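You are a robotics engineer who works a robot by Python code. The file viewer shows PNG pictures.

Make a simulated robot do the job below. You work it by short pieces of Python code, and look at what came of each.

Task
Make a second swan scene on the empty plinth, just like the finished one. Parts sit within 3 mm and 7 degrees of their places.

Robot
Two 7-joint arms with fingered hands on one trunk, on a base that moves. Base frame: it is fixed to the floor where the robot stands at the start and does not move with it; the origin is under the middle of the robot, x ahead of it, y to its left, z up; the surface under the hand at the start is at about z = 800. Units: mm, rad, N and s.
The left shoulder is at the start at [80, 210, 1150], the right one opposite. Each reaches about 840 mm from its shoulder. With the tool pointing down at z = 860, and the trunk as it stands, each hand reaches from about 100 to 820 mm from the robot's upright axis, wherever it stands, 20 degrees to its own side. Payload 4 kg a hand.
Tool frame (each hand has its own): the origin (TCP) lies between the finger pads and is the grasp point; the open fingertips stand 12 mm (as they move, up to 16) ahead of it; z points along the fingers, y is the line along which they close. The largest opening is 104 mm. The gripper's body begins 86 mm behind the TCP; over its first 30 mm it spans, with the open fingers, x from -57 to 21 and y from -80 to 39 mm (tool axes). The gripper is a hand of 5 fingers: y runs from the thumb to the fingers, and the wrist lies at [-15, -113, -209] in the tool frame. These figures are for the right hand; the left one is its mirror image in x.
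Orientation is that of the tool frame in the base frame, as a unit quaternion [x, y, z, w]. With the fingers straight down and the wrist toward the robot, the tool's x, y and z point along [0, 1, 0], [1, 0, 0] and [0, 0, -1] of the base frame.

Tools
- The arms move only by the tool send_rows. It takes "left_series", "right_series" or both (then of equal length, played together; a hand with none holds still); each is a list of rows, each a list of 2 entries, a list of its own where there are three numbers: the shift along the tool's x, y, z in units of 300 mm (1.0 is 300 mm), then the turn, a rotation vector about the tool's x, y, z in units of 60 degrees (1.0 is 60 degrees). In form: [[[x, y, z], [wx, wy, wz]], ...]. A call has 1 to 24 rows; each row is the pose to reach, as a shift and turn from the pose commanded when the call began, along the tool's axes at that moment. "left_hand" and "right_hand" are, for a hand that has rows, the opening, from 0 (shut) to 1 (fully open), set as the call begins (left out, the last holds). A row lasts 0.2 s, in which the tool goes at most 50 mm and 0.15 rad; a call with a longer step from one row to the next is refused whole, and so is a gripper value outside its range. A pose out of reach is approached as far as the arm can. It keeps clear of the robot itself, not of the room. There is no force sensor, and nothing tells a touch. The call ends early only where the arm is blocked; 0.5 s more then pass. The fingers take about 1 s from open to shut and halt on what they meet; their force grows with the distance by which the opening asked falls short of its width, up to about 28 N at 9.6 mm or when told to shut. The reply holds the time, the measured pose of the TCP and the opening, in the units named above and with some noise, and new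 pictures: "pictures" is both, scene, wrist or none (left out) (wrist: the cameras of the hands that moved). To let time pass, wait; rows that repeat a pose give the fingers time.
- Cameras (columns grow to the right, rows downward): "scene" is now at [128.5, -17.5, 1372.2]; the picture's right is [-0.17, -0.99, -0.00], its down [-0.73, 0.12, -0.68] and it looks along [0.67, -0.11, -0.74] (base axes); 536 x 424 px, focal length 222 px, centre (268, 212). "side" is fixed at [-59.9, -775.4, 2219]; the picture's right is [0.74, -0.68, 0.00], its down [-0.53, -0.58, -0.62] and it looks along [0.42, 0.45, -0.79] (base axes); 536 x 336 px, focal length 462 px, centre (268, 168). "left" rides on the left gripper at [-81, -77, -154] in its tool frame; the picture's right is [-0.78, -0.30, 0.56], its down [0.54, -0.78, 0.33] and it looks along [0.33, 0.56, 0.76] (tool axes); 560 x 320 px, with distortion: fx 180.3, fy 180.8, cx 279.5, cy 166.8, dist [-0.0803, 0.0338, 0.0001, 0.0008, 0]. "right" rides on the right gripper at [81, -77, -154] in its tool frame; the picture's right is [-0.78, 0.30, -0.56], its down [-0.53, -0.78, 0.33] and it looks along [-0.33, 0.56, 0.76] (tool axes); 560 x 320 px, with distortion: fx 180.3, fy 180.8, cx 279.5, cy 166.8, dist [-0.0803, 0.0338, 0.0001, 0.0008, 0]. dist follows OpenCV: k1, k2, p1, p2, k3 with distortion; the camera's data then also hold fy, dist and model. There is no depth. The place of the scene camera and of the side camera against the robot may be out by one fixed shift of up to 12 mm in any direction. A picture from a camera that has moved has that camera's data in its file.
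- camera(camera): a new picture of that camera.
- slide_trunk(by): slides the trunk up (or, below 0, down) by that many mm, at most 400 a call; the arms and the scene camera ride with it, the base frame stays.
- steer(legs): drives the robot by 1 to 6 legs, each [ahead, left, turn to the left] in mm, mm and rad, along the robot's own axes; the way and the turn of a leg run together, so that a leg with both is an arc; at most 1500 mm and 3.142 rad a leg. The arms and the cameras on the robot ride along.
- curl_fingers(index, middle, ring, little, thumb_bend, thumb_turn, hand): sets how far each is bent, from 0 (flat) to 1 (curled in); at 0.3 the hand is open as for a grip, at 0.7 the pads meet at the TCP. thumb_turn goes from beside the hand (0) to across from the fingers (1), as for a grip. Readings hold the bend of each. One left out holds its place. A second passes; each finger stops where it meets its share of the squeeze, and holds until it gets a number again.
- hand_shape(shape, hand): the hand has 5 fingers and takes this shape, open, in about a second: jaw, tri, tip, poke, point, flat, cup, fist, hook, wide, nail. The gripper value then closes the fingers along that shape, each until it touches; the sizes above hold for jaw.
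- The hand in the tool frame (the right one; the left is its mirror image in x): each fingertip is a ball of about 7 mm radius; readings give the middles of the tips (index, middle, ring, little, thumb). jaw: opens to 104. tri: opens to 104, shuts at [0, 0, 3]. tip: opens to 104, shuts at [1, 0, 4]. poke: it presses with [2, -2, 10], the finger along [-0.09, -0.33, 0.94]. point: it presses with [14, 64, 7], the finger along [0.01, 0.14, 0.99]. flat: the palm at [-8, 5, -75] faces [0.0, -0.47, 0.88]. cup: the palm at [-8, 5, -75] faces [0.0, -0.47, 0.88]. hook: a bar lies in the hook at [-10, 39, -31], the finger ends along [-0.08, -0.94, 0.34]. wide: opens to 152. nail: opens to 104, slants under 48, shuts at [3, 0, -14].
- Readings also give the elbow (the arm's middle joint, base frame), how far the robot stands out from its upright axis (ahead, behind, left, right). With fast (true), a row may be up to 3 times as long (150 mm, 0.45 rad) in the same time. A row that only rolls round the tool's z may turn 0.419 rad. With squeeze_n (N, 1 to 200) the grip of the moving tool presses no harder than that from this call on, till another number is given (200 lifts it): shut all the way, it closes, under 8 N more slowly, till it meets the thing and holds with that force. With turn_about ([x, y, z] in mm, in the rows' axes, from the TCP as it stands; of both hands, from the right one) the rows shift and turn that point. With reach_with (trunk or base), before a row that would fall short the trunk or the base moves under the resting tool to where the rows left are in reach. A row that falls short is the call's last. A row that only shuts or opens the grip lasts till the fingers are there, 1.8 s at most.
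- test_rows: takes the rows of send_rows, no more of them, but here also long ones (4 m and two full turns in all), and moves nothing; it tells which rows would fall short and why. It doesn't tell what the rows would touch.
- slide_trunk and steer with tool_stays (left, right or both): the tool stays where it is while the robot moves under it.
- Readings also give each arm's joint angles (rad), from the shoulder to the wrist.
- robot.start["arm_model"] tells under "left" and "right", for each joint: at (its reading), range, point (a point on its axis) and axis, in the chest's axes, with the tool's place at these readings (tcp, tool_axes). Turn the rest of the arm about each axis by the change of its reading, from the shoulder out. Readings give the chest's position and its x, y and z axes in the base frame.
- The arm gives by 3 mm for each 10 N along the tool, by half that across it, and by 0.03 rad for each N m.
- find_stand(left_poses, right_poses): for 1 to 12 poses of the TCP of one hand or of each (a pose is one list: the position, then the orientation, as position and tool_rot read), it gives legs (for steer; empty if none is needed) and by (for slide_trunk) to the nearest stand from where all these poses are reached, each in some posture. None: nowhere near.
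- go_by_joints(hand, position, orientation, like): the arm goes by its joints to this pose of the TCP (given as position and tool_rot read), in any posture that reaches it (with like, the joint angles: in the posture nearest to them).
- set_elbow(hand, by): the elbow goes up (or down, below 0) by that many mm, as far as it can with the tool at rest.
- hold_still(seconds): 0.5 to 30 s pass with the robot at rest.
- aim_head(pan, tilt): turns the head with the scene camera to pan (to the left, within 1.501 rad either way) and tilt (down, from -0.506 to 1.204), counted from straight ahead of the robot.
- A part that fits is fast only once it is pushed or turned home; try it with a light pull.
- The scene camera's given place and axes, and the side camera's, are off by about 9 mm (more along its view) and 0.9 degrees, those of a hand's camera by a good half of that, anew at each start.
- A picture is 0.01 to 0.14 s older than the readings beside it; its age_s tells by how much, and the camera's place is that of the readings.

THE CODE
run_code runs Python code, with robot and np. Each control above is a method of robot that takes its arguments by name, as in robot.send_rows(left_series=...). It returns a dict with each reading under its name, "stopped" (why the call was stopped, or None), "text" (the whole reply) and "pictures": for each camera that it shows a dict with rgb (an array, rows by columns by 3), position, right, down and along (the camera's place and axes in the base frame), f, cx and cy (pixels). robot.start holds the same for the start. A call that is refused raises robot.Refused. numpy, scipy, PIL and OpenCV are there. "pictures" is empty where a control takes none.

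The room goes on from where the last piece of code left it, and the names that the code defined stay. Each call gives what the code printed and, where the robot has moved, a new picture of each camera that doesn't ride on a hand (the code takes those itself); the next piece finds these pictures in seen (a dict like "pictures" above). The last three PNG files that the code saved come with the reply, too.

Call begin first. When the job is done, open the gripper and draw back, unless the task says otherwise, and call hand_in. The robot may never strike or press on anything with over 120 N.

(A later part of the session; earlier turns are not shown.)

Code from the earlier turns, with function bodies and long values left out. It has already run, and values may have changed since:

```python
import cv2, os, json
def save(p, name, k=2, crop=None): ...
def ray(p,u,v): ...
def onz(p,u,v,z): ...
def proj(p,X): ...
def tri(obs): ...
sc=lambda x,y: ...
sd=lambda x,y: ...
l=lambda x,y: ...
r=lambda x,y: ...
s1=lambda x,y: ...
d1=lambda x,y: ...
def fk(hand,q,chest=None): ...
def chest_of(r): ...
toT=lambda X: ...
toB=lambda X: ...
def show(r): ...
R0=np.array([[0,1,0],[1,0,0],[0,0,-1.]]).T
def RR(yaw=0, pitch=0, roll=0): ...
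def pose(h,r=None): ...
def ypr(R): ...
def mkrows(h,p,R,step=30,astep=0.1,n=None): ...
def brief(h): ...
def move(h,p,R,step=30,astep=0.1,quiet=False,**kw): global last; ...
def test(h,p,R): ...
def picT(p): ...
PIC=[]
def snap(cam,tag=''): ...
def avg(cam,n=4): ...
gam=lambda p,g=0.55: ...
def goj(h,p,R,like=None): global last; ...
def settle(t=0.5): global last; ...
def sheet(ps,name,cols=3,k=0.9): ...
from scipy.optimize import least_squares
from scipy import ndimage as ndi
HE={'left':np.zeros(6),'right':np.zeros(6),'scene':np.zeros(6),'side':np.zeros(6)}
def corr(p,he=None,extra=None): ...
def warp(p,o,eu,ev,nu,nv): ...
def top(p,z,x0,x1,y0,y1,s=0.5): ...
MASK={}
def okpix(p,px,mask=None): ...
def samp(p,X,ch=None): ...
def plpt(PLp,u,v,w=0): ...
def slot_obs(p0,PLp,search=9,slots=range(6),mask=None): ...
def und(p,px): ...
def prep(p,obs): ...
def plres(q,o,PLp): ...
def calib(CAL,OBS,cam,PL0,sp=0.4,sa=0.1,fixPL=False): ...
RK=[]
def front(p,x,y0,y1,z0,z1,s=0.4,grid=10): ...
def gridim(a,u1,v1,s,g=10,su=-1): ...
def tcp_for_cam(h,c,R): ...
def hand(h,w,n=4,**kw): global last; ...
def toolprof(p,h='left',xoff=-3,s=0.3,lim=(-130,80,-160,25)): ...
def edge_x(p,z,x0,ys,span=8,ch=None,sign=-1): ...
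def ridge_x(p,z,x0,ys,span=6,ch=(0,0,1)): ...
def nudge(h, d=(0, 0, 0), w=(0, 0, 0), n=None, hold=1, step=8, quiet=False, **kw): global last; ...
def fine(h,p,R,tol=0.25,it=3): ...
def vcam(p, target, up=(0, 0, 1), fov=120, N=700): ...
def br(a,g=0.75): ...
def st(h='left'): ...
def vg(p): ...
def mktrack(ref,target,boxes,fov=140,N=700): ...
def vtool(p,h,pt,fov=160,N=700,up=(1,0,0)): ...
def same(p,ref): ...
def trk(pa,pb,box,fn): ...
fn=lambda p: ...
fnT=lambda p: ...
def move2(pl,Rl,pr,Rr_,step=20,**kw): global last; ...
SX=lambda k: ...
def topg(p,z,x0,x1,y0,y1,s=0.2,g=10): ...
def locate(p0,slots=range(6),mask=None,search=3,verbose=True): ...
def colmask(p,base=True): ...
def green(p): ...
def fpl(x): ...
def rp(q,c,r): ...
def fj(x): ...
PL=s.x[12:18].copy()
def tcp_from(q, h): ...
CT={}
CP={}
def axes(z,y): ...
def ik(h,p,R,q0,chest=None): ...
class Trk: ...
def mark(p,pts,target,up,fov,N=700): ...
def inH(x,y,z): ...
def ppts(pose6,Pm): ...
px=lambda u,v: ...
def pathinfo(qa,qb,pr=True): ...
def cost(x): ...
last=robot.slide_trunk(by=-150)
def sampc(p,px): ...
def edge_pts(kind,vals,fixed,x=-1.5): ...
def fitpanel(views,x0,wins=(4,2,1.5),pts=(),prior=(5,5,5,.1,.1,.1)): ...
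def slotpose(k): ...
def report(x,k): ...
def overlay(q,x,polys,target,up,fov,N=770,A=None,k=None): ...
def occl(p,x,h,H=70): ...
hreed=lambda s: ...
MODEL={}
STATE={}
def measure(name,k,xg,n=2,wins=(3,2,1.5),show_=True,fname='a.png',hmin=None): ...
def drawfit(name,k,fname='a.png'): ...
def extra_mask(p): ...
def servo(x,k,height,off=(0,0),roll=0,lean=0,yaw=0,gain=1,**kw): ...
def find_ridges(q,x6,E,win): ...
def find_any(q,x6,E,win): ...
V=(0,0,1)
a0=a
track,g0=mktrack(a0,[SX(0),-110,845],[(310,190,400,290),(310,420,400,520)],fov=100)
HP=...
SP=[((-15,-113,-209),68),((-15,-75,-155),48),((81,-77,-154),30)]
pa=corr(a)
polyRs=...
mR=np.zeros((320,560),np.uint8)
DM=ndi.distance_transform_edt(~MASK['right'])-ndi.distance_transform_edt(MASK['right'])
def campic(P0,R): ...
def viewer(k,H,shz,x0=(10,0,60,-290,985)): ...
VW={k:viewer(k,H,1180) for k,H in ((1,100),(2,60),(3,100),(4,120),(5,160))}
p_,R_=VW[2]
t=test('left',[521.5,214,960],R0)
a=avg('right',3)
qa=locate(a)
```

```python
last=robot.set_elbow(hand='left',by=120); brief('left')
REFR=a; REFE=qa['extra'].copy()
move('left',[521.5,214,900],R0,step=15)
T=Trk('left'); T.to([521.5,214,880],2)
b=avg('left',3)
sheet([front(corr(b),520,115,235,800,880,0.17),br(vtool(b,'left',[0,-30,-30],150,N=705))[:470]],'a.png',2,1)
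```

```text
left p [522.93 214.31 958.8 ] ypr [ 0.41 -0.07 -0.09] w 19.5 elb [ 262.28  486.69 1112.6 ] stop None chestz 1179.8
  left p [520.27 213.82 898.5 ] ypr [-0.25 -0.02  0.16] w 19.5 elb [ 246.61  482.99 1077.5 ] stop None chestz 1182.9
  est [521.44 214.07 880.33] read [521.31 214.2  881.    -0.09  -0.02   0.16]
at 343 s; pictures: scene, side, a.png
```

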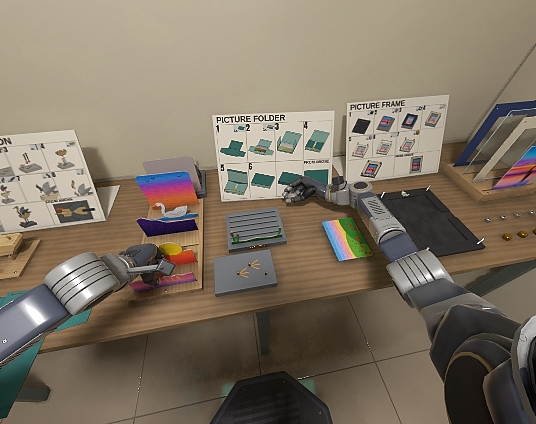

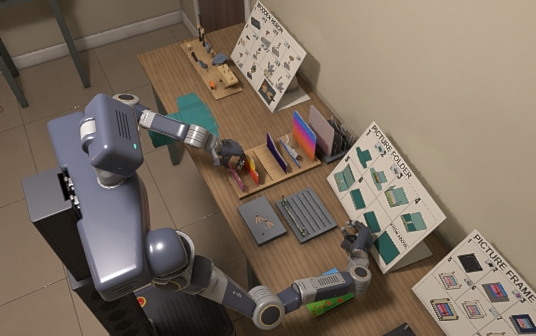

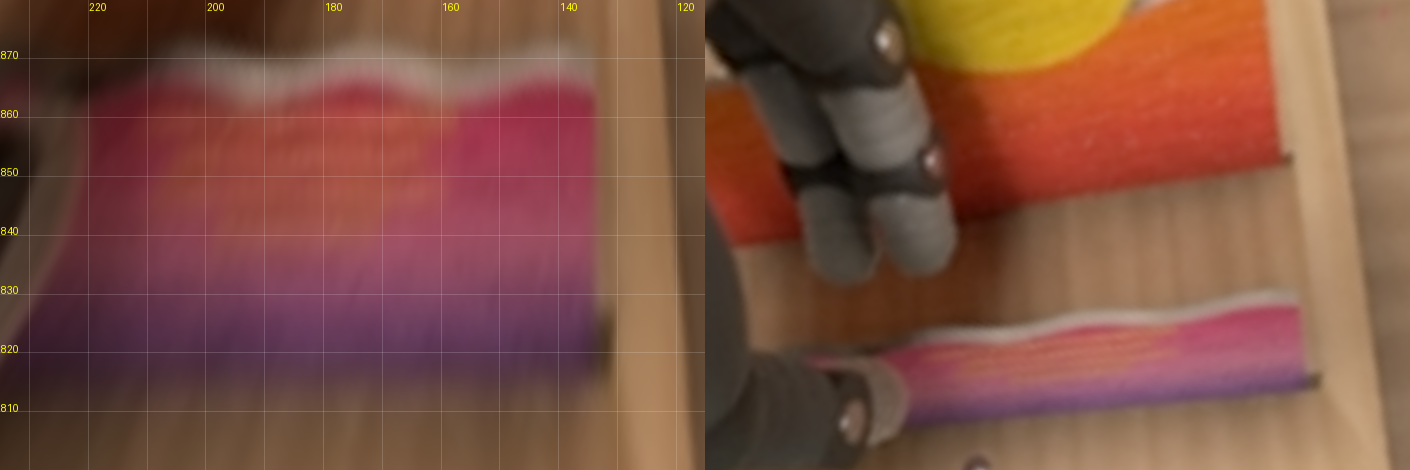

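```python
T.to([521.2,214.5,857],3)
b0=avg('left',2)
hand('left',0,6,squeeze_n=8); print(st())
b1=avg('left',2)
nudge('left',(0,0,12),step=3,hold=0); nudge('left',(0,0,16),step=4); print(last['left_fingertips'])
b2=avg('left',2)
sheet([br(vtool(p,'left',[0,-35,-20],130)) for p in (b0,b1,b2)],'a.png',3,0.75)
```

```text
est [521.2  214.53 856.92] read [521.18 214.68 856.5   -0.25  -0.02   0.16]
  left width 0.0 tips [[-9.7, 5.1, 4.6], [8.4, 5.4, 4.2], [25.1, -5.9, -64.2], [36.3, -7.0, -69.0], [-0.4, -8.4, 3.0]] [0.7, 0.7, 1.0, 1.0, 0.7, 1.0]
[521.28 214.71 856.8   -0.25  -0.02   0.16]
  left p [521.77 214.01 868.5 ] ypr [-0.25 -0.02  0.16] w 0.0 elb [ 237.22  480.94 1066.  ] stop None chestz 1180.9
  left p [520.88 213.46 885.3 ] ypr [-0.25 -0.02  0.16] w 0.0 elb [ 241.11  482.68 1073.3 ] stop None chestz 1180.9
[[-9.7, 5.1, 4.6], [8.4, 5.4, 4.2], [24.9, -4.9, -65.2], [37.7, -4.6, -70.9], [-0.4, -8.4, 3.0]]
at 350 s; pictures: scene, side, a.png
```

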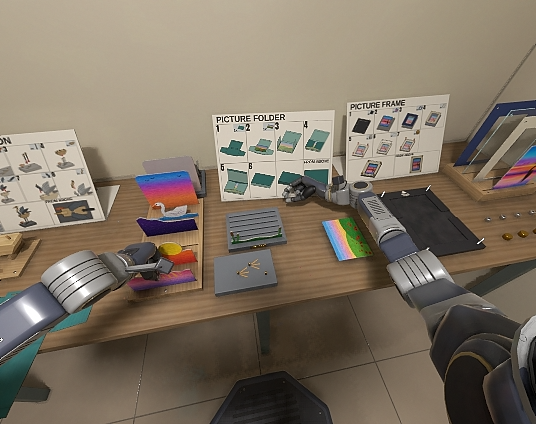

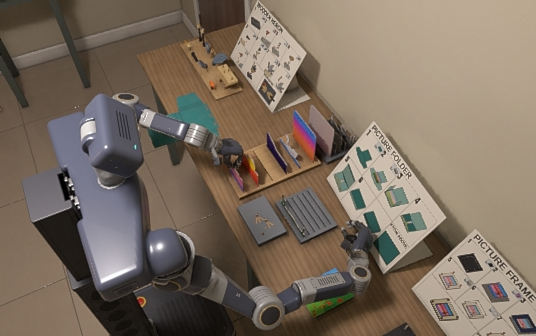

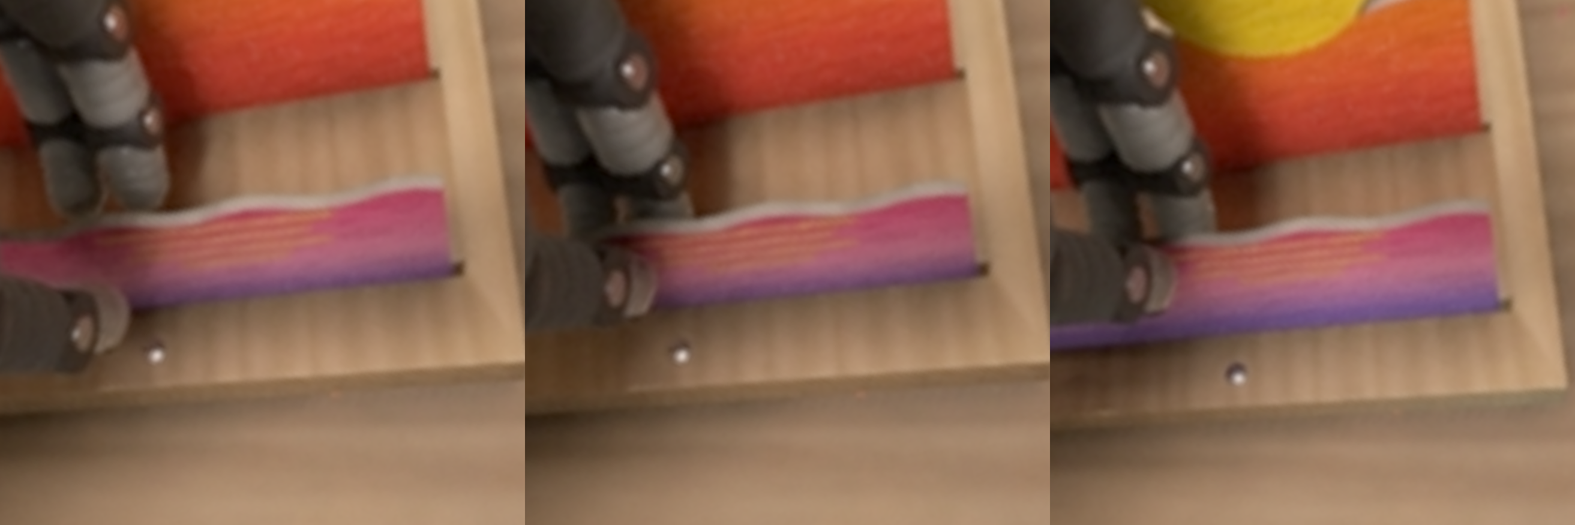

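```python
nudge('left',(0,0,112),step=28,hold=0)
move('left',[SX(2)+1,-51,975],RR(3),step=40)
nudge('left',(0,0,-84),step=21,hold=1)
a=avg('right',2); b=avg('left',2); print(last['t'],last['left_fingertips'])
sheet([br(vcam(a,[SX(2),-70,860],fov=150)),br(vtool(b,'left',[0,-35,-30],150))],'b.png',2,1.1)
```

```text
left p [520.94 212.86 996.6 ] ypr [-0.09 -0.02  0.16] w 0.0 elb [ 273.12  487.56 1134.6 ] stop None chestz 1179.4
  left p [666.78 -48.28 976.5 ] ypr [ 2.77  0.25 -0.06] w 0.0 elb [ 469.95  248.8  1154.5 ] stop None chestz 1178.3
  left p [666.74 -49.32 892.5 ] ypr [ 2.77  0.25 -0.06] w 0.0 elb [ 463.45  251.12 1111.7 ] stop None chestz 1179.0
355.5 [[-9.7, 5.1, 4.6], [8.4, 5.4, 4.2], [24.9, -5.5, -66.5], [37.7, -4.6, -70.9], [0.2, -7.9, 3.5]]
at 356 s; pictures: scene, side, b.png
```

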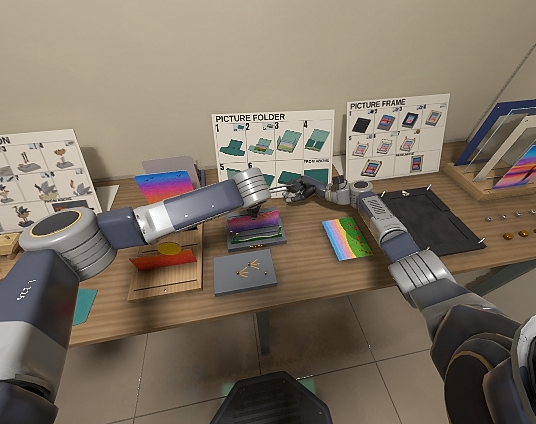

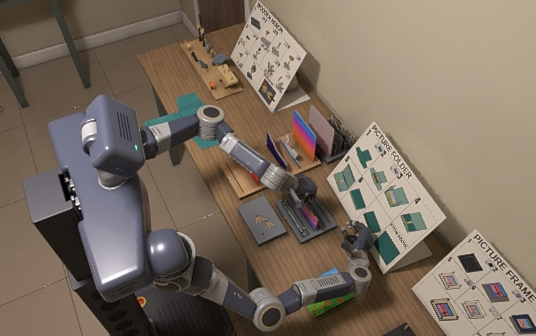

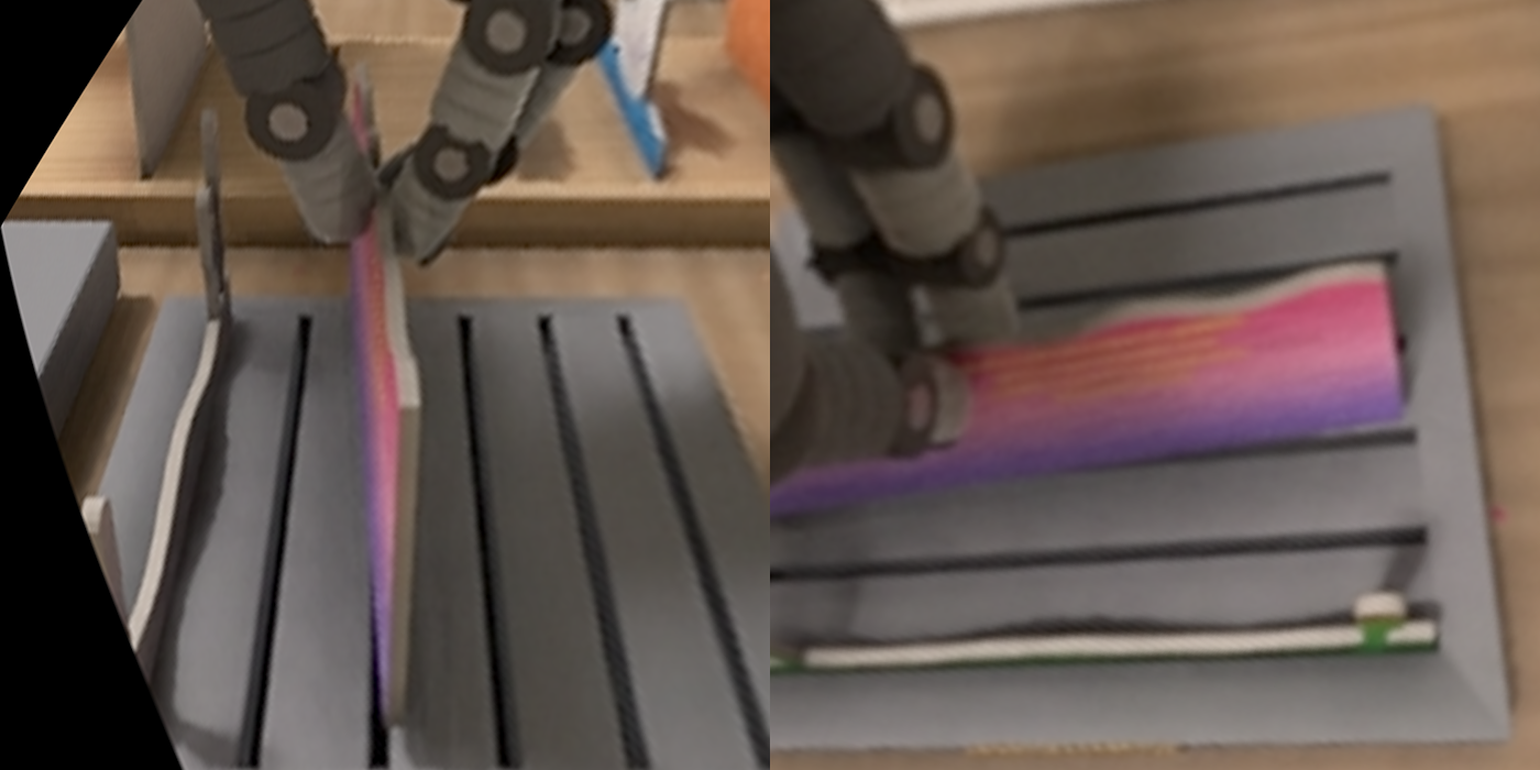

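```python
def v2px(p,target,up,fov,N,c,r):
    q=corr(p); a_=np.array(target,float)-q['position']; a_/=np.linalg.norm(a_)
    r_=np.cross(a_,up); r_/=np.linalg.norm(r_); d=np.cross(a_,r_); s=fov/N
    return proj(q,np.array(target)+r_*s*(c-N/2)+d*s*(r-N/2))[0]
def locate(p0,slots=range(6),mask=None,search=3,verbose=True,ref=None):
    e0=np.zeros(6); sg=np.array([1.3,1.3,1.3,.2,.2,.2])
    if ref is not None:
        p0=same(p0,ref[0]); e0=ref[1]; sg=np.array([.7,.7,1.0,.1,.1,.1])
    pp=corr(p0,None,e0); pp['cam']='zero'
    HE['zero']=np.zeros(6)
    obs=slot_obs(pp,PL,search,slots,MASK[p0['cam']] if mask is None else mask); o=prep(p0,obs)
    f=lambda e:np.r_[plres(corr(p0,None,e),o,PL)/np.where(o['isu'],0.35,0.25),(e-e0)/sg]
    s=least_squares(f,e0,loss='cauchy',f_scale=1.5)
    q=corr(p0,None,s.x); r=plres(q,o,PL)
    if verbose: print('  locate',p0['cam'],'n',o['isu'].sum(),(~o['isu']).sum(),'med %.2f'%np.median(np.abs(r)),s.x-e0)
    q['extra']=s.x
    return q
PLACED={'reeds':0}
def placed_pose(k): 
    x=slotpose(k); x[2]-=13.5; return x
OUTL={'reeds':[(-80,0),(-80,27),(-76,27),(-76,62),(-66,62),(-66,27),(50,27),(50,62),(66,75),(80,75),(80,0)]}
def extra_mask(p):
    q=corr(p); m=np.zeros(p['rgb'].shape[:2],np.uint8)
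    for nm,k in PLACED.items():
        o=np.array(OUTL[nm],float); o=np.vstack([np.linspace(o[i],o[(i+1)%len(o)],8) for i in range(len(o))]); o[:,1]=np.maximum(o[:,1],12)
        for xx in (-3,0,3):
            X=ppts(placed_pose(k),np.c_[np.full(len(o),xx),o]); d=X-q['position']
            X=X[(d@q['along'])/np.linalg.norm(d,axis=1)>0.35]
            if len(X)>2: cv2.fillPoly(m,[proj(q,X).astype(np.int32)],1)
    return cv2.dilate(m,np.ones((3,3),np.uint8))>0
def measure(name,k,xg,n=2,wins=(3,2,1.5),show_=True,fname='a.png',hmin=None,pics=None,pts=()):
    M=MODEL[name]; b,a=pics or (avg('left',n),avg('right',n))
    free=[j for j in range(6) if j not in PLACED.values()]
    qa=locate(a,mask=occl(a,xg,'left',M['H'])|extra_mask(a),slots=free,ref=(REFR,REFE)); qb=locate(b,mask=occl(b,xg,'left',M['H'])|extra_mask(b),slots=free)
    qa['facech']=qb['facech']=M.get('ch')
    EL,ER=M['left'],M['right']
    if hmin is not None:
        EL=[e for e in EL if e[0][2]>hmin]; ER=[e for e in ER if e[0][2]>hmin]
    PT=[(qa if c=='right' else qb,pm,uv) for c,pm,uv in pts]
    x,A=fitpanel([(qb,EL),(qa,ER)],xg,wins=wins,pts=PT); c,w=report(x,k)
    STATE.update(x=x,qa=qa,qb=qb,A=A,a=a,b=b)
    if show_: drawfit(name,k,fname)
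    return x
hp=lambda s:62.5+2.2*np.cos(2*np.pi*(s+71.7)/32)
def boxpolys(hf,ss=np.arange(-80,80.1,2)):
    return [[(-1.5,80,hf(80)),(-1.5,80,0),(-1.5,-80,0),(-1.5,-80,hf(-80)),(1.5,-80,hf(-80)),(1.5,-80,0),(-1.5,-80,0)],[(-1.5,s_,hf(s_)) for s_ in ss]]
MODEL['pink']=dict(H=66,fov=160,zc=858,left=edge_pts('bottom',np.arange(-77,10,3),0)+edge_pts('right',np.arange(5,60,4),-80)+edge_pts('top',np.arange(-76,-18,3),hp),
   right=[((0,-80,h),V,1) for h in np.arange(4,60,4)]+[((0,s_,hp(s_)),(0,1,0),1) for s_ in list(np.arange(-76,-25,5))+list(np.arange(45,78,4))],polys=boxpolys(hp))
OUTL['pink']=[(-80,0),(-80,65),(80,65),(80,0)]
vp=lambda c,r:v2px(a,[SX(2),-70,860],(0,0,1),150,700,c/1.1,r/1.1)
pts=[('right',(0,-80,62.3),vp(409,405)),('right',(0,-80,0),vp(394,724)),('right',(0,80,62.3),vp(361,64))]
P0,Rc=pose('left'); xg=np.r_[P0+[-2,0,-53.5],0,np.radians(2),np.radians(4)]
x=measure('pink',2,xg,pics=(b,a),wins=(4,3,2,1.5),pts=pts)
```

```text
locate right n 79 6 med 0.12 [ 0.65 -0.71 -0.87 -0.   -0.06  0.02]
  locate left n 20 1 med 0.03 [ 0.88  0.48 -1.25  0.02  0.01 -0.05]
  n [63, 25] med px [0.09, 0.45] sd [0.12 0.12 0.3 ] [0.2  0.1  0.08]
  vs slot: left end [-8.98 81.55 11.3 ] mid [-3.33  1.75 10.54] right end [  2.33 -78.05   9.79] | roll,lean,yaw [0.49 1.57 4.06]
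at 356 s; pictures: a.png
```

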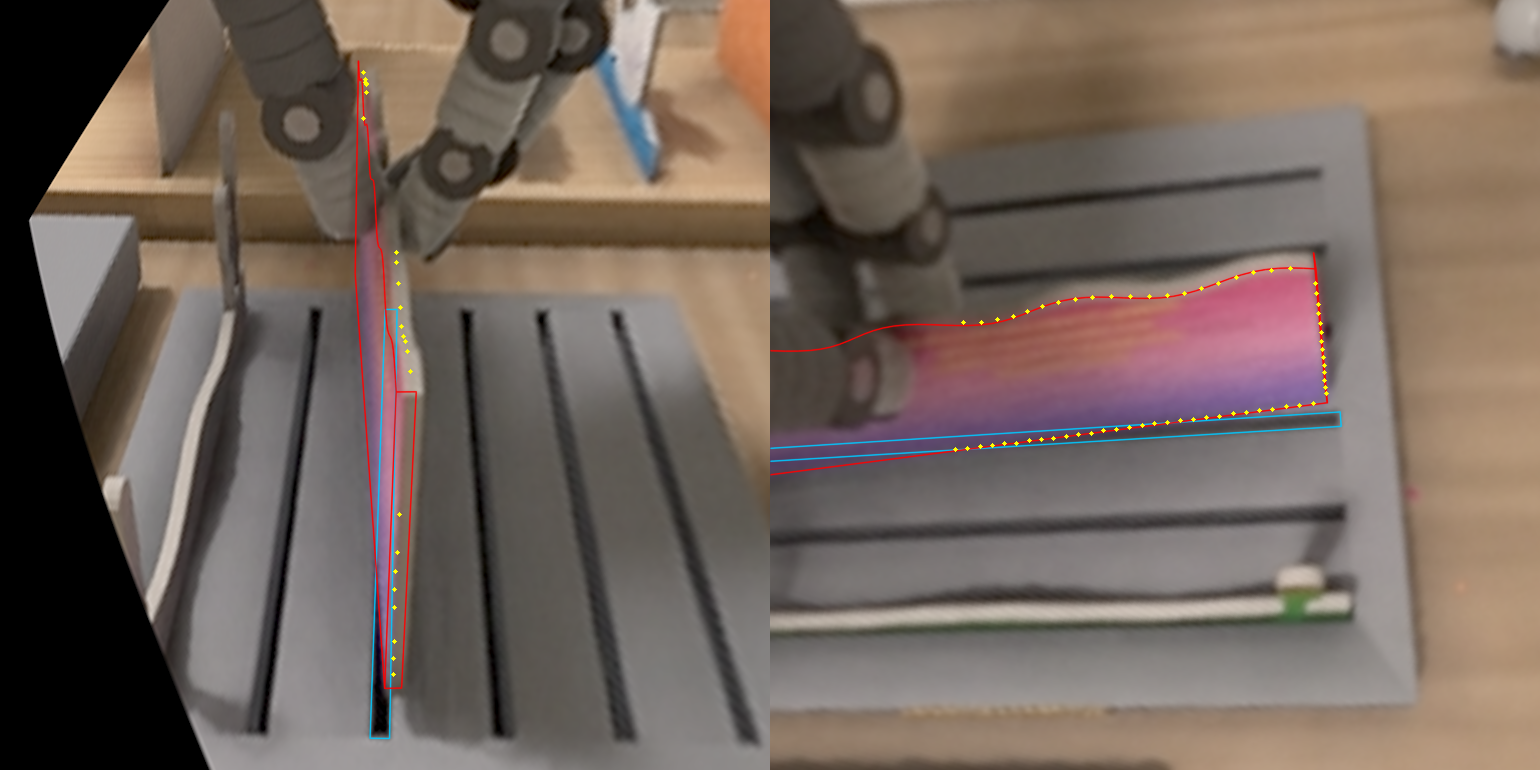

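```python
xg=servo(x,2,4,off=(-0.4,0),step=5,hold=2)
x=measure('pink',2,xg); print(last['t'],last['left_fingertips'])
```

```text
move [ 1.32 -1.52 -6.44] [-0.48 -1.57 -4.06]
  left p [669.1 -51.6 888. ] ypr [-1.41  1.97 -0.62] w 0.0 elb [ 458.8   256.62 1110.6 ] stop None chestz 1179.9
  locate right n 92 4 med 0.15 [ 0.79 -0.57 -0.75 -0.01  0.04 -0.03]
  locate left n 26 2 med 0.04 [ 0.1   0.51 -0.74 -0.07  0.04  0.02]
  n [63, 13] med px [0.07, 0.1] sd [0.12 0.14 0.24] [0.2  0.08 0.12]
  vs slot: left end [ 2.68 78.53  1.22] mid [ 0.4  -1.42  2.84] right end [ -1.87 -81.37   4.46] | roll,lean,yaw [-1.15  0.7  -1.64]
356.6 [[-8.6, 4.8, 4.1], [8.4, 5.4, 4.2], [24.9, -5.5, -66.5], [37.7, -4.6, -70.9], [0.0, -9.3, 2.7]]
at 357 s; pictures: scene, side, a.png
```

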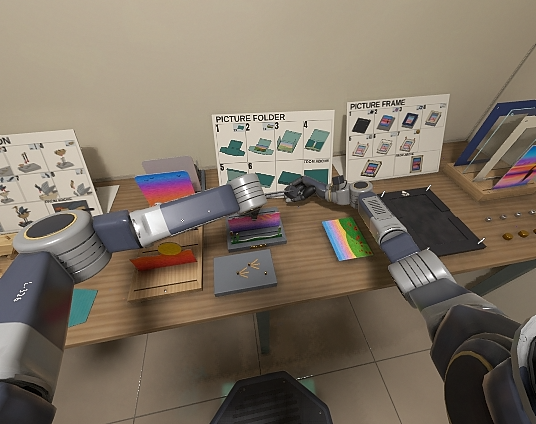

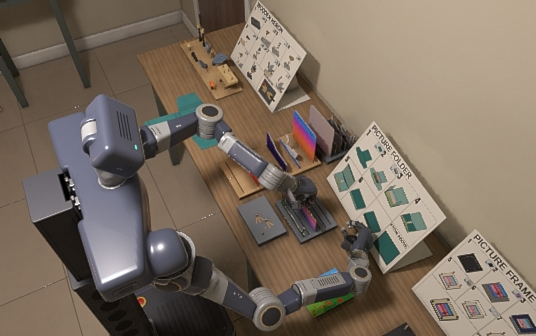

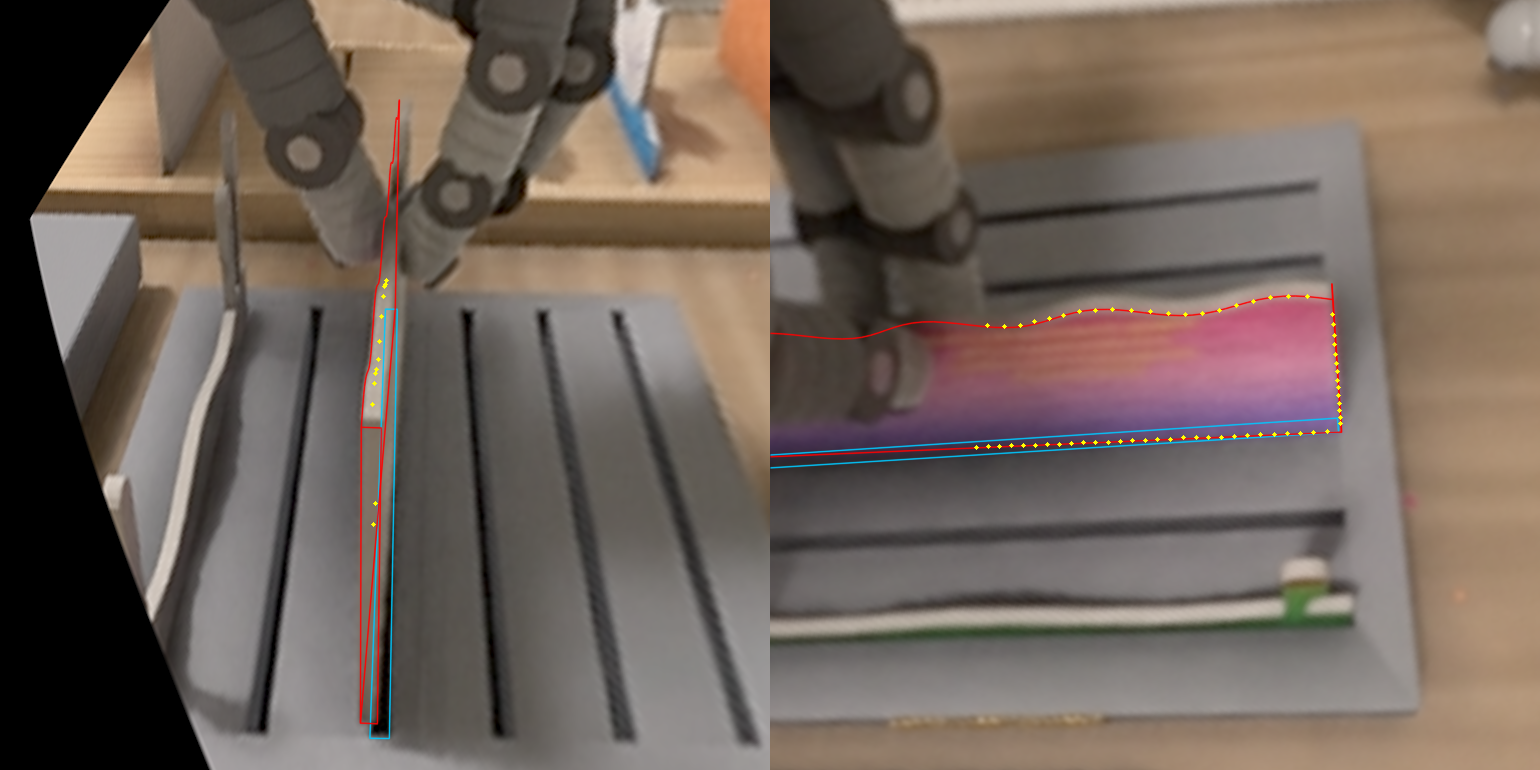

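```python
def find_ridges(q,x6,E,win):
    res=[]; ts=np.arange(-win-4,win+4.01,0.1)
    for Pm,Tm,sg in E:
        Pm=np.array(Pm,float); X=ppts(x6,Pm); p0=proj(q,X)[0]; t=proj(q,ppts(x6,Pm+np.array(Tm)))[0]-p0; t/=np.linalg.norm(t); n=np.array([-t[1],t[0]])
        if not okpix(q,p0)[0]: continue
        C=np.mean([sampc(q,p0+n*ts[:,None]+dt*t) for dt in (-.8,0,.8)],0)
        c=C.mean(1) if sg!=0 else -(C[:,0]-C[:,2])*1.0
        wpx=abs((proj(q,X+[1.5,0,0])-proj(q,X-[1.5,0,0]))[0]@n)
        g=ndi.gaussian_filter1d(c,4,order=1)*(sg or 1); h=int(round(max(wpx,2.0)/2/0.1))
        up=np.roll(g,h); dn=-np.roll(g,-h); sc=np.minimum(up,dn)+0.3*(up+dn); sc[np.abs(ts)>win]=-1e9
        k=np.argmax(sc)
        if min(up[k],dn[k])<0.2: continue
        i0=k-h-7+np.argmax(g[k-h-7:k-h+8]); i1=k+h-7+np.argmin(g[k+h-7:k+h+8])
        res.append((Pm,n,p0+n*(ts[i0]+ts[i1])/2))
    return res
MODEL['pink']['right']=[((0,-80,h),V,1) for h in np.arange(4,60,4)]+[((0,s_,hp(s_)),(0,1,0),1) for s_ in np.arange(-76,-25,4)]+[((0,s_,hp(s_)),(0,1,0),0) for s_ in np.arange(44,78,4)]
x=measure('pink',2,x,pics=(STATE['b'],STATE['a']),show_=False)
xg=servo(x,2,2.5,step=5,hold=2)
x=measure('pink',2,xg); print(last['t'],last['left_fingertips'])
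```

```text
locate right n 92 4 med 0.15 [ 0.79 -0.57 -0.75 -0.01  0.04 -0.03]
  locate left n 26 2 med 0.04 [ 0.1   0.51 -0.74 -0.07  0.04  0.02]
  n [63, 24] med px [0.09, 0.13] sd [0.08 0.12 0.2 ] [0.17 0.08 0.05]
  vs slot: left end [ 3.03 78.43  0.82] mid [ 0.54 -1.51  2.64] right end [ -1.96 -81.45   4.47] | roll,lean,yaw [-1.29  0.73 -1.8 ]
  move [-1.36  0.17 -0.09] [ 1.29 -0.72  1.8 ]
  left p [666.48 -52.29 887.7 ] ypr [0.5  2.6  0.73] w 0.0 elb [ 459.81  251.2  1112.3 ] stop None chestz 1179.9
  locate right n 92 5 med 0.16 [ 0.72 -0.85 -0.65  0.    0.05 -0.04]
  locate left n 24 1 med 0.06 [ 0.26 -0.31  0.22 -0.14 -0.04  0.11]
  n [63, 32] med px [0.09, 0.05] sd [0.08 0.12 0.2 ] [0.18 0.07 0.04]
  vs slot: left end [-0.58 79.57  2.63] mid [-0.4  -0.43  2.65] right end [ -0.21 -80.43   2.67] | roll,lean,yaw [-0.02  0.15  0.13]
357.5 [[-8.6, 4.8, 4.1], [8.4, 5.4, 4.2], [24.9, -5.5, -66.5], [37.7, -4.6, -70.9], [0.0, -9.3, 2.7]]
at 358 s; pictures: scene, side, a.png
```

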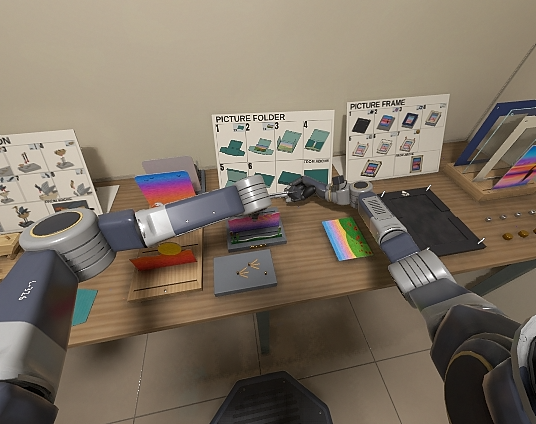

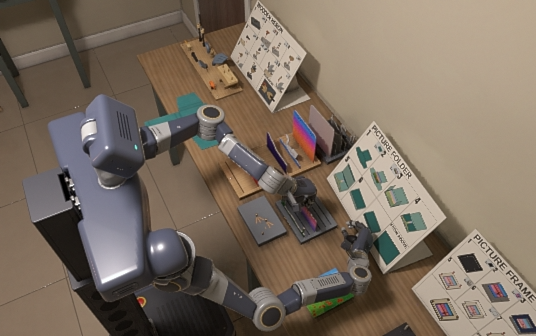

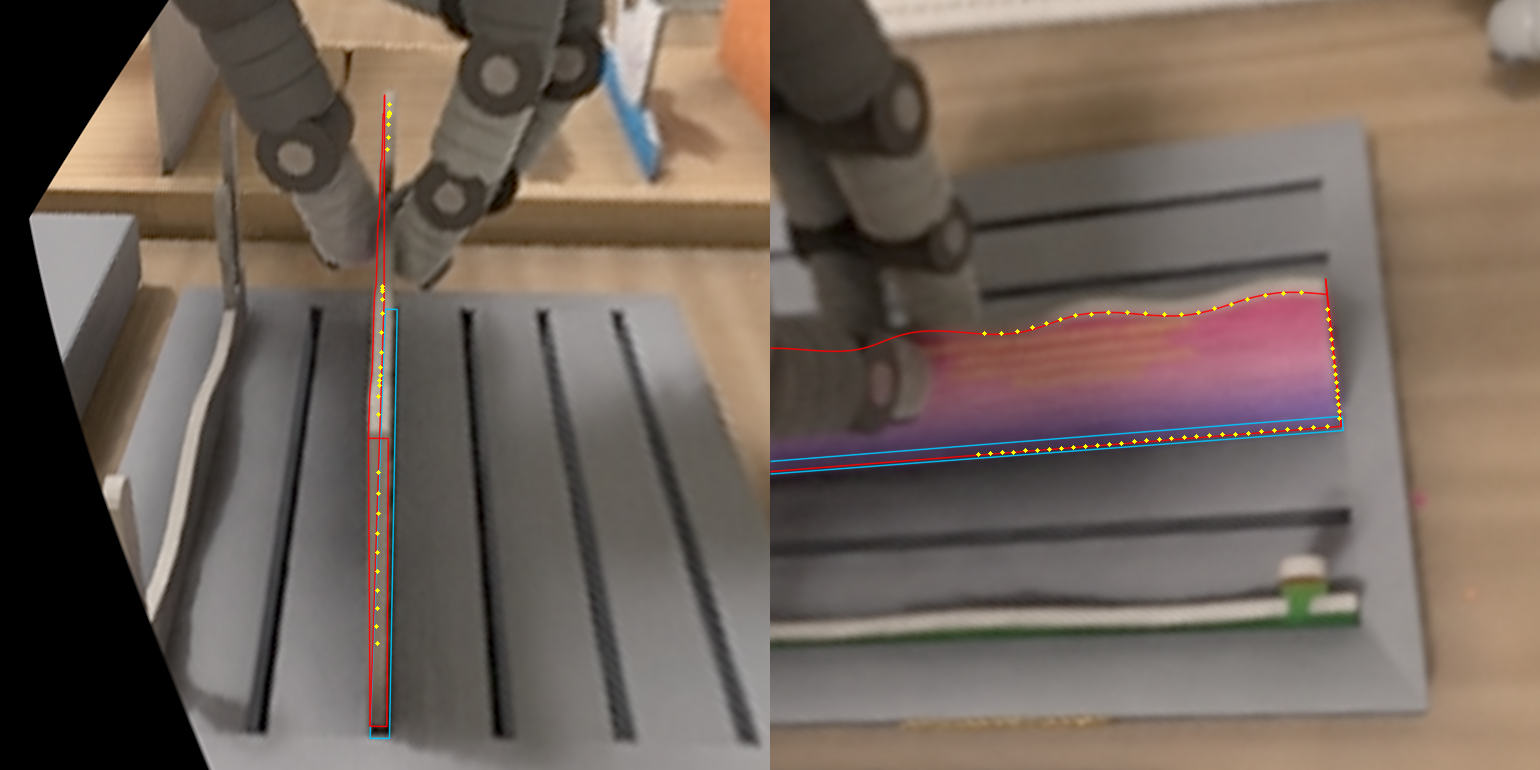

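```python
def enter(name,k,x,tries=4,tol=0.35):
    for i in range(tries):
        c,w=report(x,k)
        if np.abs(c[:,0]).max()<tol+0.1 and abs(c[1,0])<tol and abs(c[1,1])<0.7 and c[:,2].max()<2.0:
            dz=-(c[:,2].max()+2.5)
            nudge('left',(-c[1,0]*0.5,0,dz),step=1,hold=1)
            x=measure(name,k,x+np.r_[0,0,dz,0,0,0],wins=(2.5,1.5),hmin=4)
            return x,True
        c,w=report(x,k)
        ww=np.where(np.abs(w)>[0.35,1.2,0.18],0,w)
        xg=servo(x,k,1.0+abs(ww[0])*1.4,roll=ww[0],lean=ww[1],yaw=ww[2],step=1.5,hold=1)
        x=measure(name,k,xg,wins=(2.5,1.5))
    return x,False
_rep=report
x,ok=enter('pink',2,x,tries=3); print(ok,last['t'],last['left_fingertips'])
```

```text
vs slot: left end [-0.58 79.57  2.63] mid [-0.4  -0.43  2.65] right end [ -0.21 -80.43   2.67] | roll,lean,yaw [-0.02  0.15  0.13]
  vs slot: left end [-0.58 79.57  2.63] mid [-0.4  -0.43  2.65] right end [ -0.21 -80.43   2.67] | roll,lean,yaw [-0.02  0.15  0.13]
  move [ 0.4   0.43 -1.63] [0. 0. 0.]
  left p [667.39 -50.6  884.8 ] ypr [0.58 2.53 0.64] w 0.0 elb [ 462.54  251.4  1110.7 ] stop None chestz 1179.9
  locate right n 92 4 med 0.17 [ 0.73 -0.61 -0.58 -0.02  0.05 -0.04]
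  locate left n 27 1 med 0.06 [-0.04  0.02 -0.57 -0.11  0.05  0.08]
  n [63, 36] med px [0.09, 0.05] sd [0.08 0.12 0.2 ] [0.18 0.07 0.04]
  vs slot: left end [ 0.09 80.11  1.64] mid [0.23 0.11 1.52] right end [  0.37 -79.89   1.4 ] | roll,lean,yaw [0.09 0.21 0.1 ]
  vs slot: left end [ 0.09 80.11  1.64] mid [0.23 0.11 1.52] right end [  0.37 -79.89   1.4 ] | roll,lean,yaw [0.09 0.21 0.1 ]
  left p [665.64 -50.23 880.9 ] ypr [0.58 2.53 0.64] w 0.0 elb [ 460.59  252.96 1109.3 ] stop None chestz 1179.9
  locate right n 89 4 med 0.18 [ 0.69 -0.66 -0.62 -0.02  0.04 -0.05]
  locate left n 25 1 med 0.05 [-0.11 -0.37  0.66 -0.09 -0.04  0.05]
  n [34, 32] med px [0.09, 0.05] sd [0.18 0.13 0.23] [0.2  0.17 0.04]
  vs slot: left end [ 0.05 80.22 -2.86] mid [-0.01  0.23 -3.15] right end [ -0.07 -79.77  -3.43] | roll,lean,yaw [ 0.21  0.15 -0.05]
True 359.6 [[-9.0, 4.8, 4.1], [8.4, 5.4, 4.2], [24.9, -5.5, -66.5], [37.7, -4.6, -70.9], [0.5, -8.3, 2.7]]
at 360 s; pictures: scene, side, a.png
```

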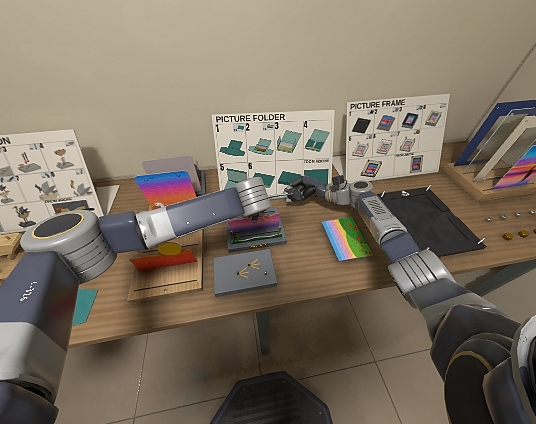

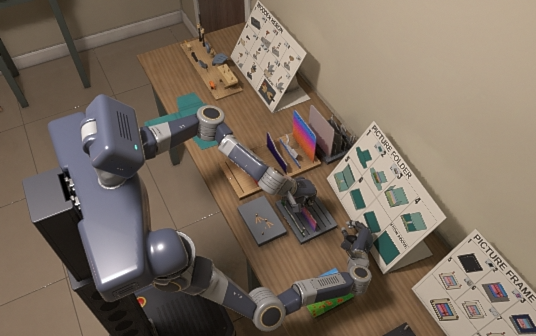

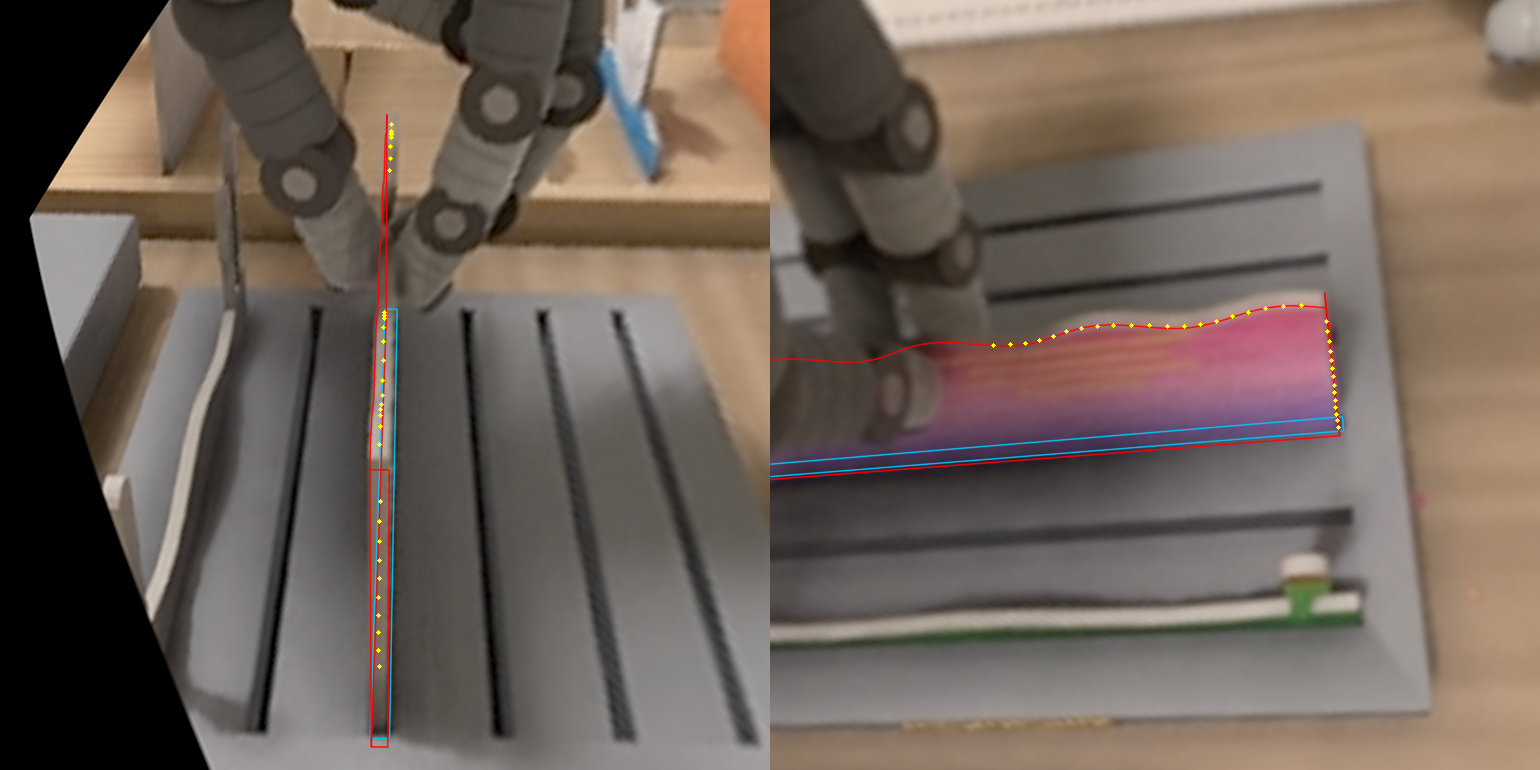

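```python
nudge('left',(0,0,-7),step=1.5,hold=1)
x=measure('pink',2,x+np.r_[0,0,-7,0,0,0],wins=(2.5,1.5),hmin=15,show_=False)
for i in range(3):
    nudge('left',(0,0,-2),step=1,hold=1); z0=x[2]
    x=measure('pink',2,x+np.r_[0,0,-1,0,0,0],wins=(2.5,1.5),hmin=17)
    if z0-x[2]<0.9: break
print(last['left_fingertips'])
```

```text
left p [666.12 -50.52 873.3 ] ypr [0.49 2.53 0.64] w 0.0 elb [ 458.77  250.83 1103.1 ] stop None chestz 1179.9
  locate right n 82 4 med 0.17 [ 0.63 -0.7  -0.55 -0.04  0.03 -0.05]
  locate left n 23 1 med 0.06 [-0.21 -0.27  1.23 -0.05 -0.06  0.03]
  n [31, 33] med px [0.09, 0.06] sd [0.17 0.18 0.26] [0.24 0.16 0.05]
  vs slot: left end [ 0.26 80.74 -9.1 ] mid [ 0.49  0.75 -9.57] right end [  0.72 -79.25 -10.04] | roll,lean,yaw [ 0.34 -0.54  0.16]
  left p [666.45 -51.36 871.6 ] ypr [0.5  2.42 0.87] w 0.0 elb [ 459.66  248.99 1100.6 ] stop None chestz 1179.9
  locate right n 80 4 med 0.16 [ 0.69 -0.48 -0.57 -0.05  0.03 -0.04]
  locate left n 24 1 med 0.05 [-0.68 -0.67  1.34 -0.16 -0.03  0.14]
  n [30, 32] med px [0.09, 0.05] sd [0.19 0.19 0.27] [0.26 0.18 0.05]
  vs slot: left end [  0.18  80.85 -11.14] mid [  0.42   0.85 -11.81] right end [  0.65 -79.14 -12.49] | roll,lean,yaw [ 0.48 -0.29  0.17]
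  left p [666.64 -51.31 871.1 ] ypr [0.4  2.62 0.57] w 0.0 elb [ 457.98  249.9  1099.5 ] stop None chestz 1180.0
  locate right n 79 4 med 0.17 [ 0.39 -0.7  -0.38 -0.03  0.03 -0.03]
  locate left n 34 3 med 0.07 [-0.97  0.68 -0.02 -0.07  0.05  0.07]
  n [30, 32] med px [0.11, 0.05] sd [0.19 0.2  0.28] [0.27 0.17 0.05]
  vs slot: left end [  0.17  80.85 -11.26] mid [  0.42   0.86 -11.9 ] right end [  0.67 -79.14 -12.53] | roll,lean,yaw [ 0.46 -0.43  0.18]
[[-7.5, 5.1, 3.6], [8.4, 5.4, 4.2], [24.9, -5.5, -66.5], [37.7, -4.6, -70.9], [0.5, -8.3, 2.7]]
at 362 s; pictures: scene, side, a.png
```

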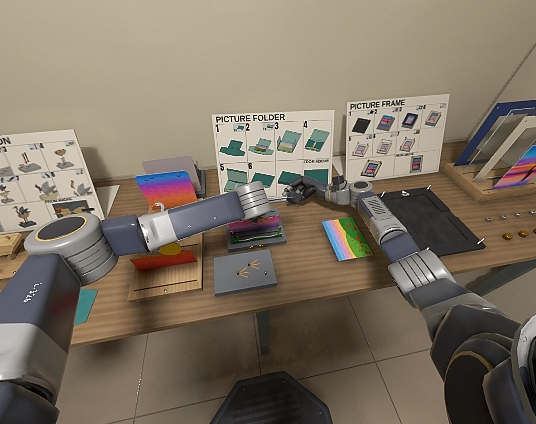

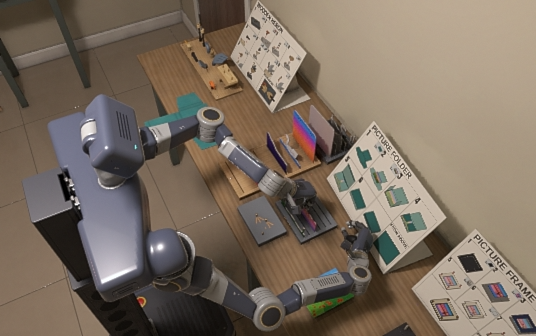

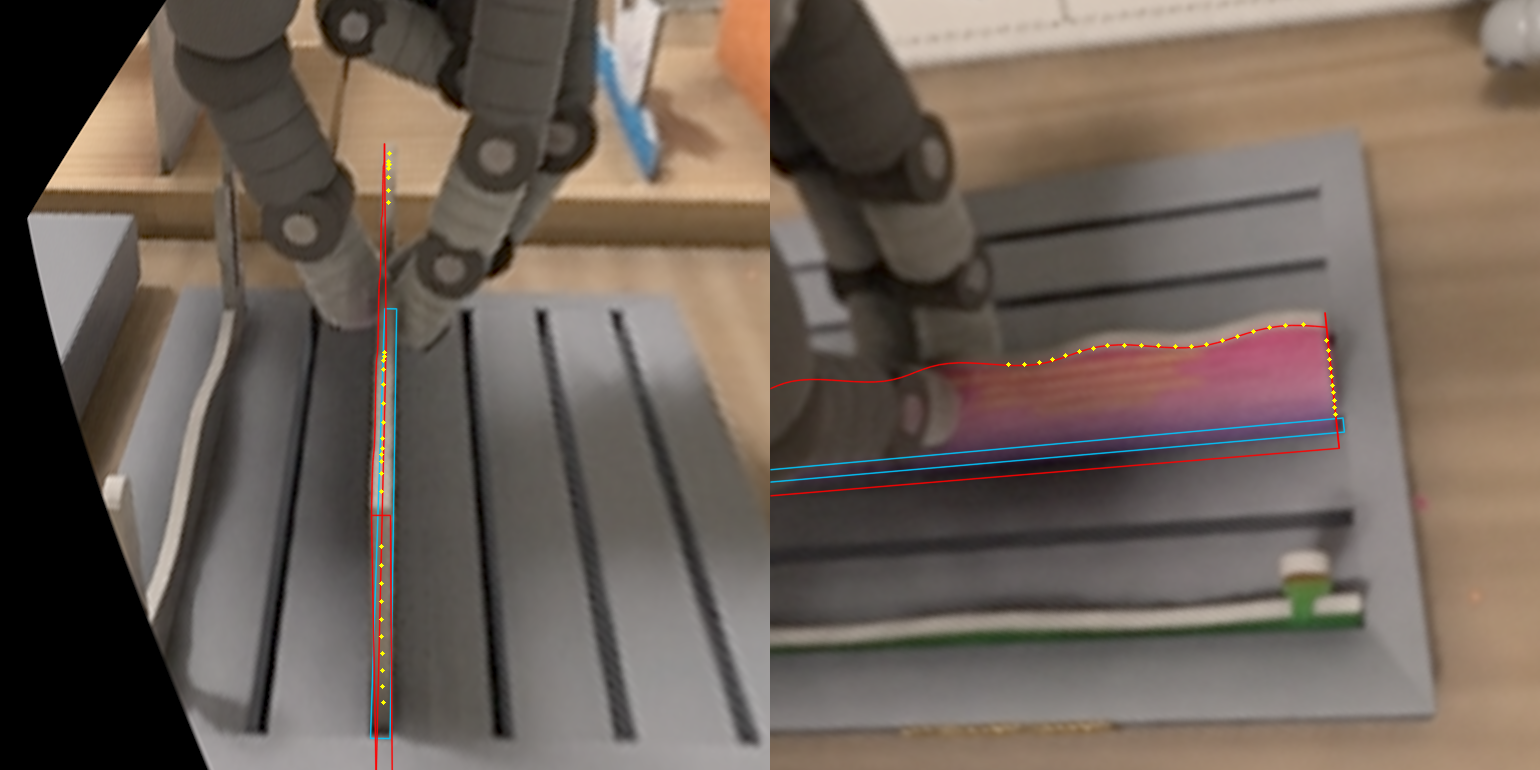

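```python
nudge('left',(0,0,1.0),hold=0,quiet=True)
hand('left',16,4)
nudge('left',(0,0,20),step=7)
x=measure('pink',2,x,wins=(2.5,1.5),hmin=17)
PLACED['pink']=2
def placed_pose(k): 
    x=slotpose(k); x[2]-=12; return x
nudge('left',(0,0,90),step=25,hold=0)
nudge('right',(SX(1)-STATE['qa']['position'][0],0,0),step=12)
move('left',[700,190,1010],R0)
move('left',[760.7,190,960],R0,step=20); settle()
def setref():
    global REFR,REFE
    a=avg('right',3); q=locate(a,mask=extra_mask(a)|MASK['right'],slots=[j for j in range(6) if j not in PLACED.values()],search=5); REFR=a; REFE=q['extra'].copy(); print('  viewer at',q['position']); return q
q=setref()
b=avg('left',3)
sheet([front(corr(b),759.2,120,270,805,920,0.2),front(corr(RK[2]),759.2,120,270,805,920,0.2)],'b.png',2,1)
```

```text
left width 15.0 tips [[-9.5, 15.6, 4.5], [7.8, 15.1, 3.5], [24.3, -7.6, -56.4], [36.5, -7.5, -61.4], [0.6, -15.5, 2.2]] [0.64, 0.64, 0.95, 0.96, 0.64, 1.0]
  left p [667.26 -52.08 890.5 ] ypr [0.49 2.53 0.64] w 15.0 elb [ 459.35  250.98 1116.9 ] stop None chestz 1180.5
  locate right n 92 5 med 0.17 [ 0.65 -0.67 -0.65 -0.01  0.04 -0.05]
  locate left n 38 3 med 0.06 [-0.94  0.64 -0.27 -0.09  0.04  0.04]
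  n [30, 32] med px [0.09, 0.04] sd [0.19 0.22 0.3 ] [0.3  0.18 0.05]
  vs slot: left end [  0.23  80.8  -10.8 ] mid [  0.37   0.81 -11.48] right end [  0.52 -79.19 -12.15] | roll,lean,yaw [0.48 0.27 0.11]
  left p [666.2  -51.22 980.9 ] ypr [0.49 2.53 0.64] w 15.0 elb [ 468.73  253.44 1157.9 ] stop None chestz 1181.5
  right p [ 732.56 -180.82  853.6 ] ypr [23.45 19.37 55.76] w 7.4 elb [ 326.44 -352.5   967.1 ] stop None chestz 1181.5
  left p [ 700.36  191.39 1010.4 ] ypr [ 0.41 -0.23 -0.11] w 15.0 elb [ 382.74  421.21 1151.  ] stop None chestz 1176.9
  left p [760.82 187.5  959.  ] ypr [-0.09  0.14  0.18] w 15.0 elb [ 408.63  389.54 1134.9 ] stop None chestz 1178.7
  locate right n 77 7 med 0.04 [ 0.15  0.68  1.93 -0.12  0.14 -0.01]
  viewer at [ 642.11 -278.14  987.86]
at 373 s; pictures: scene, side, a.png, b.png
```

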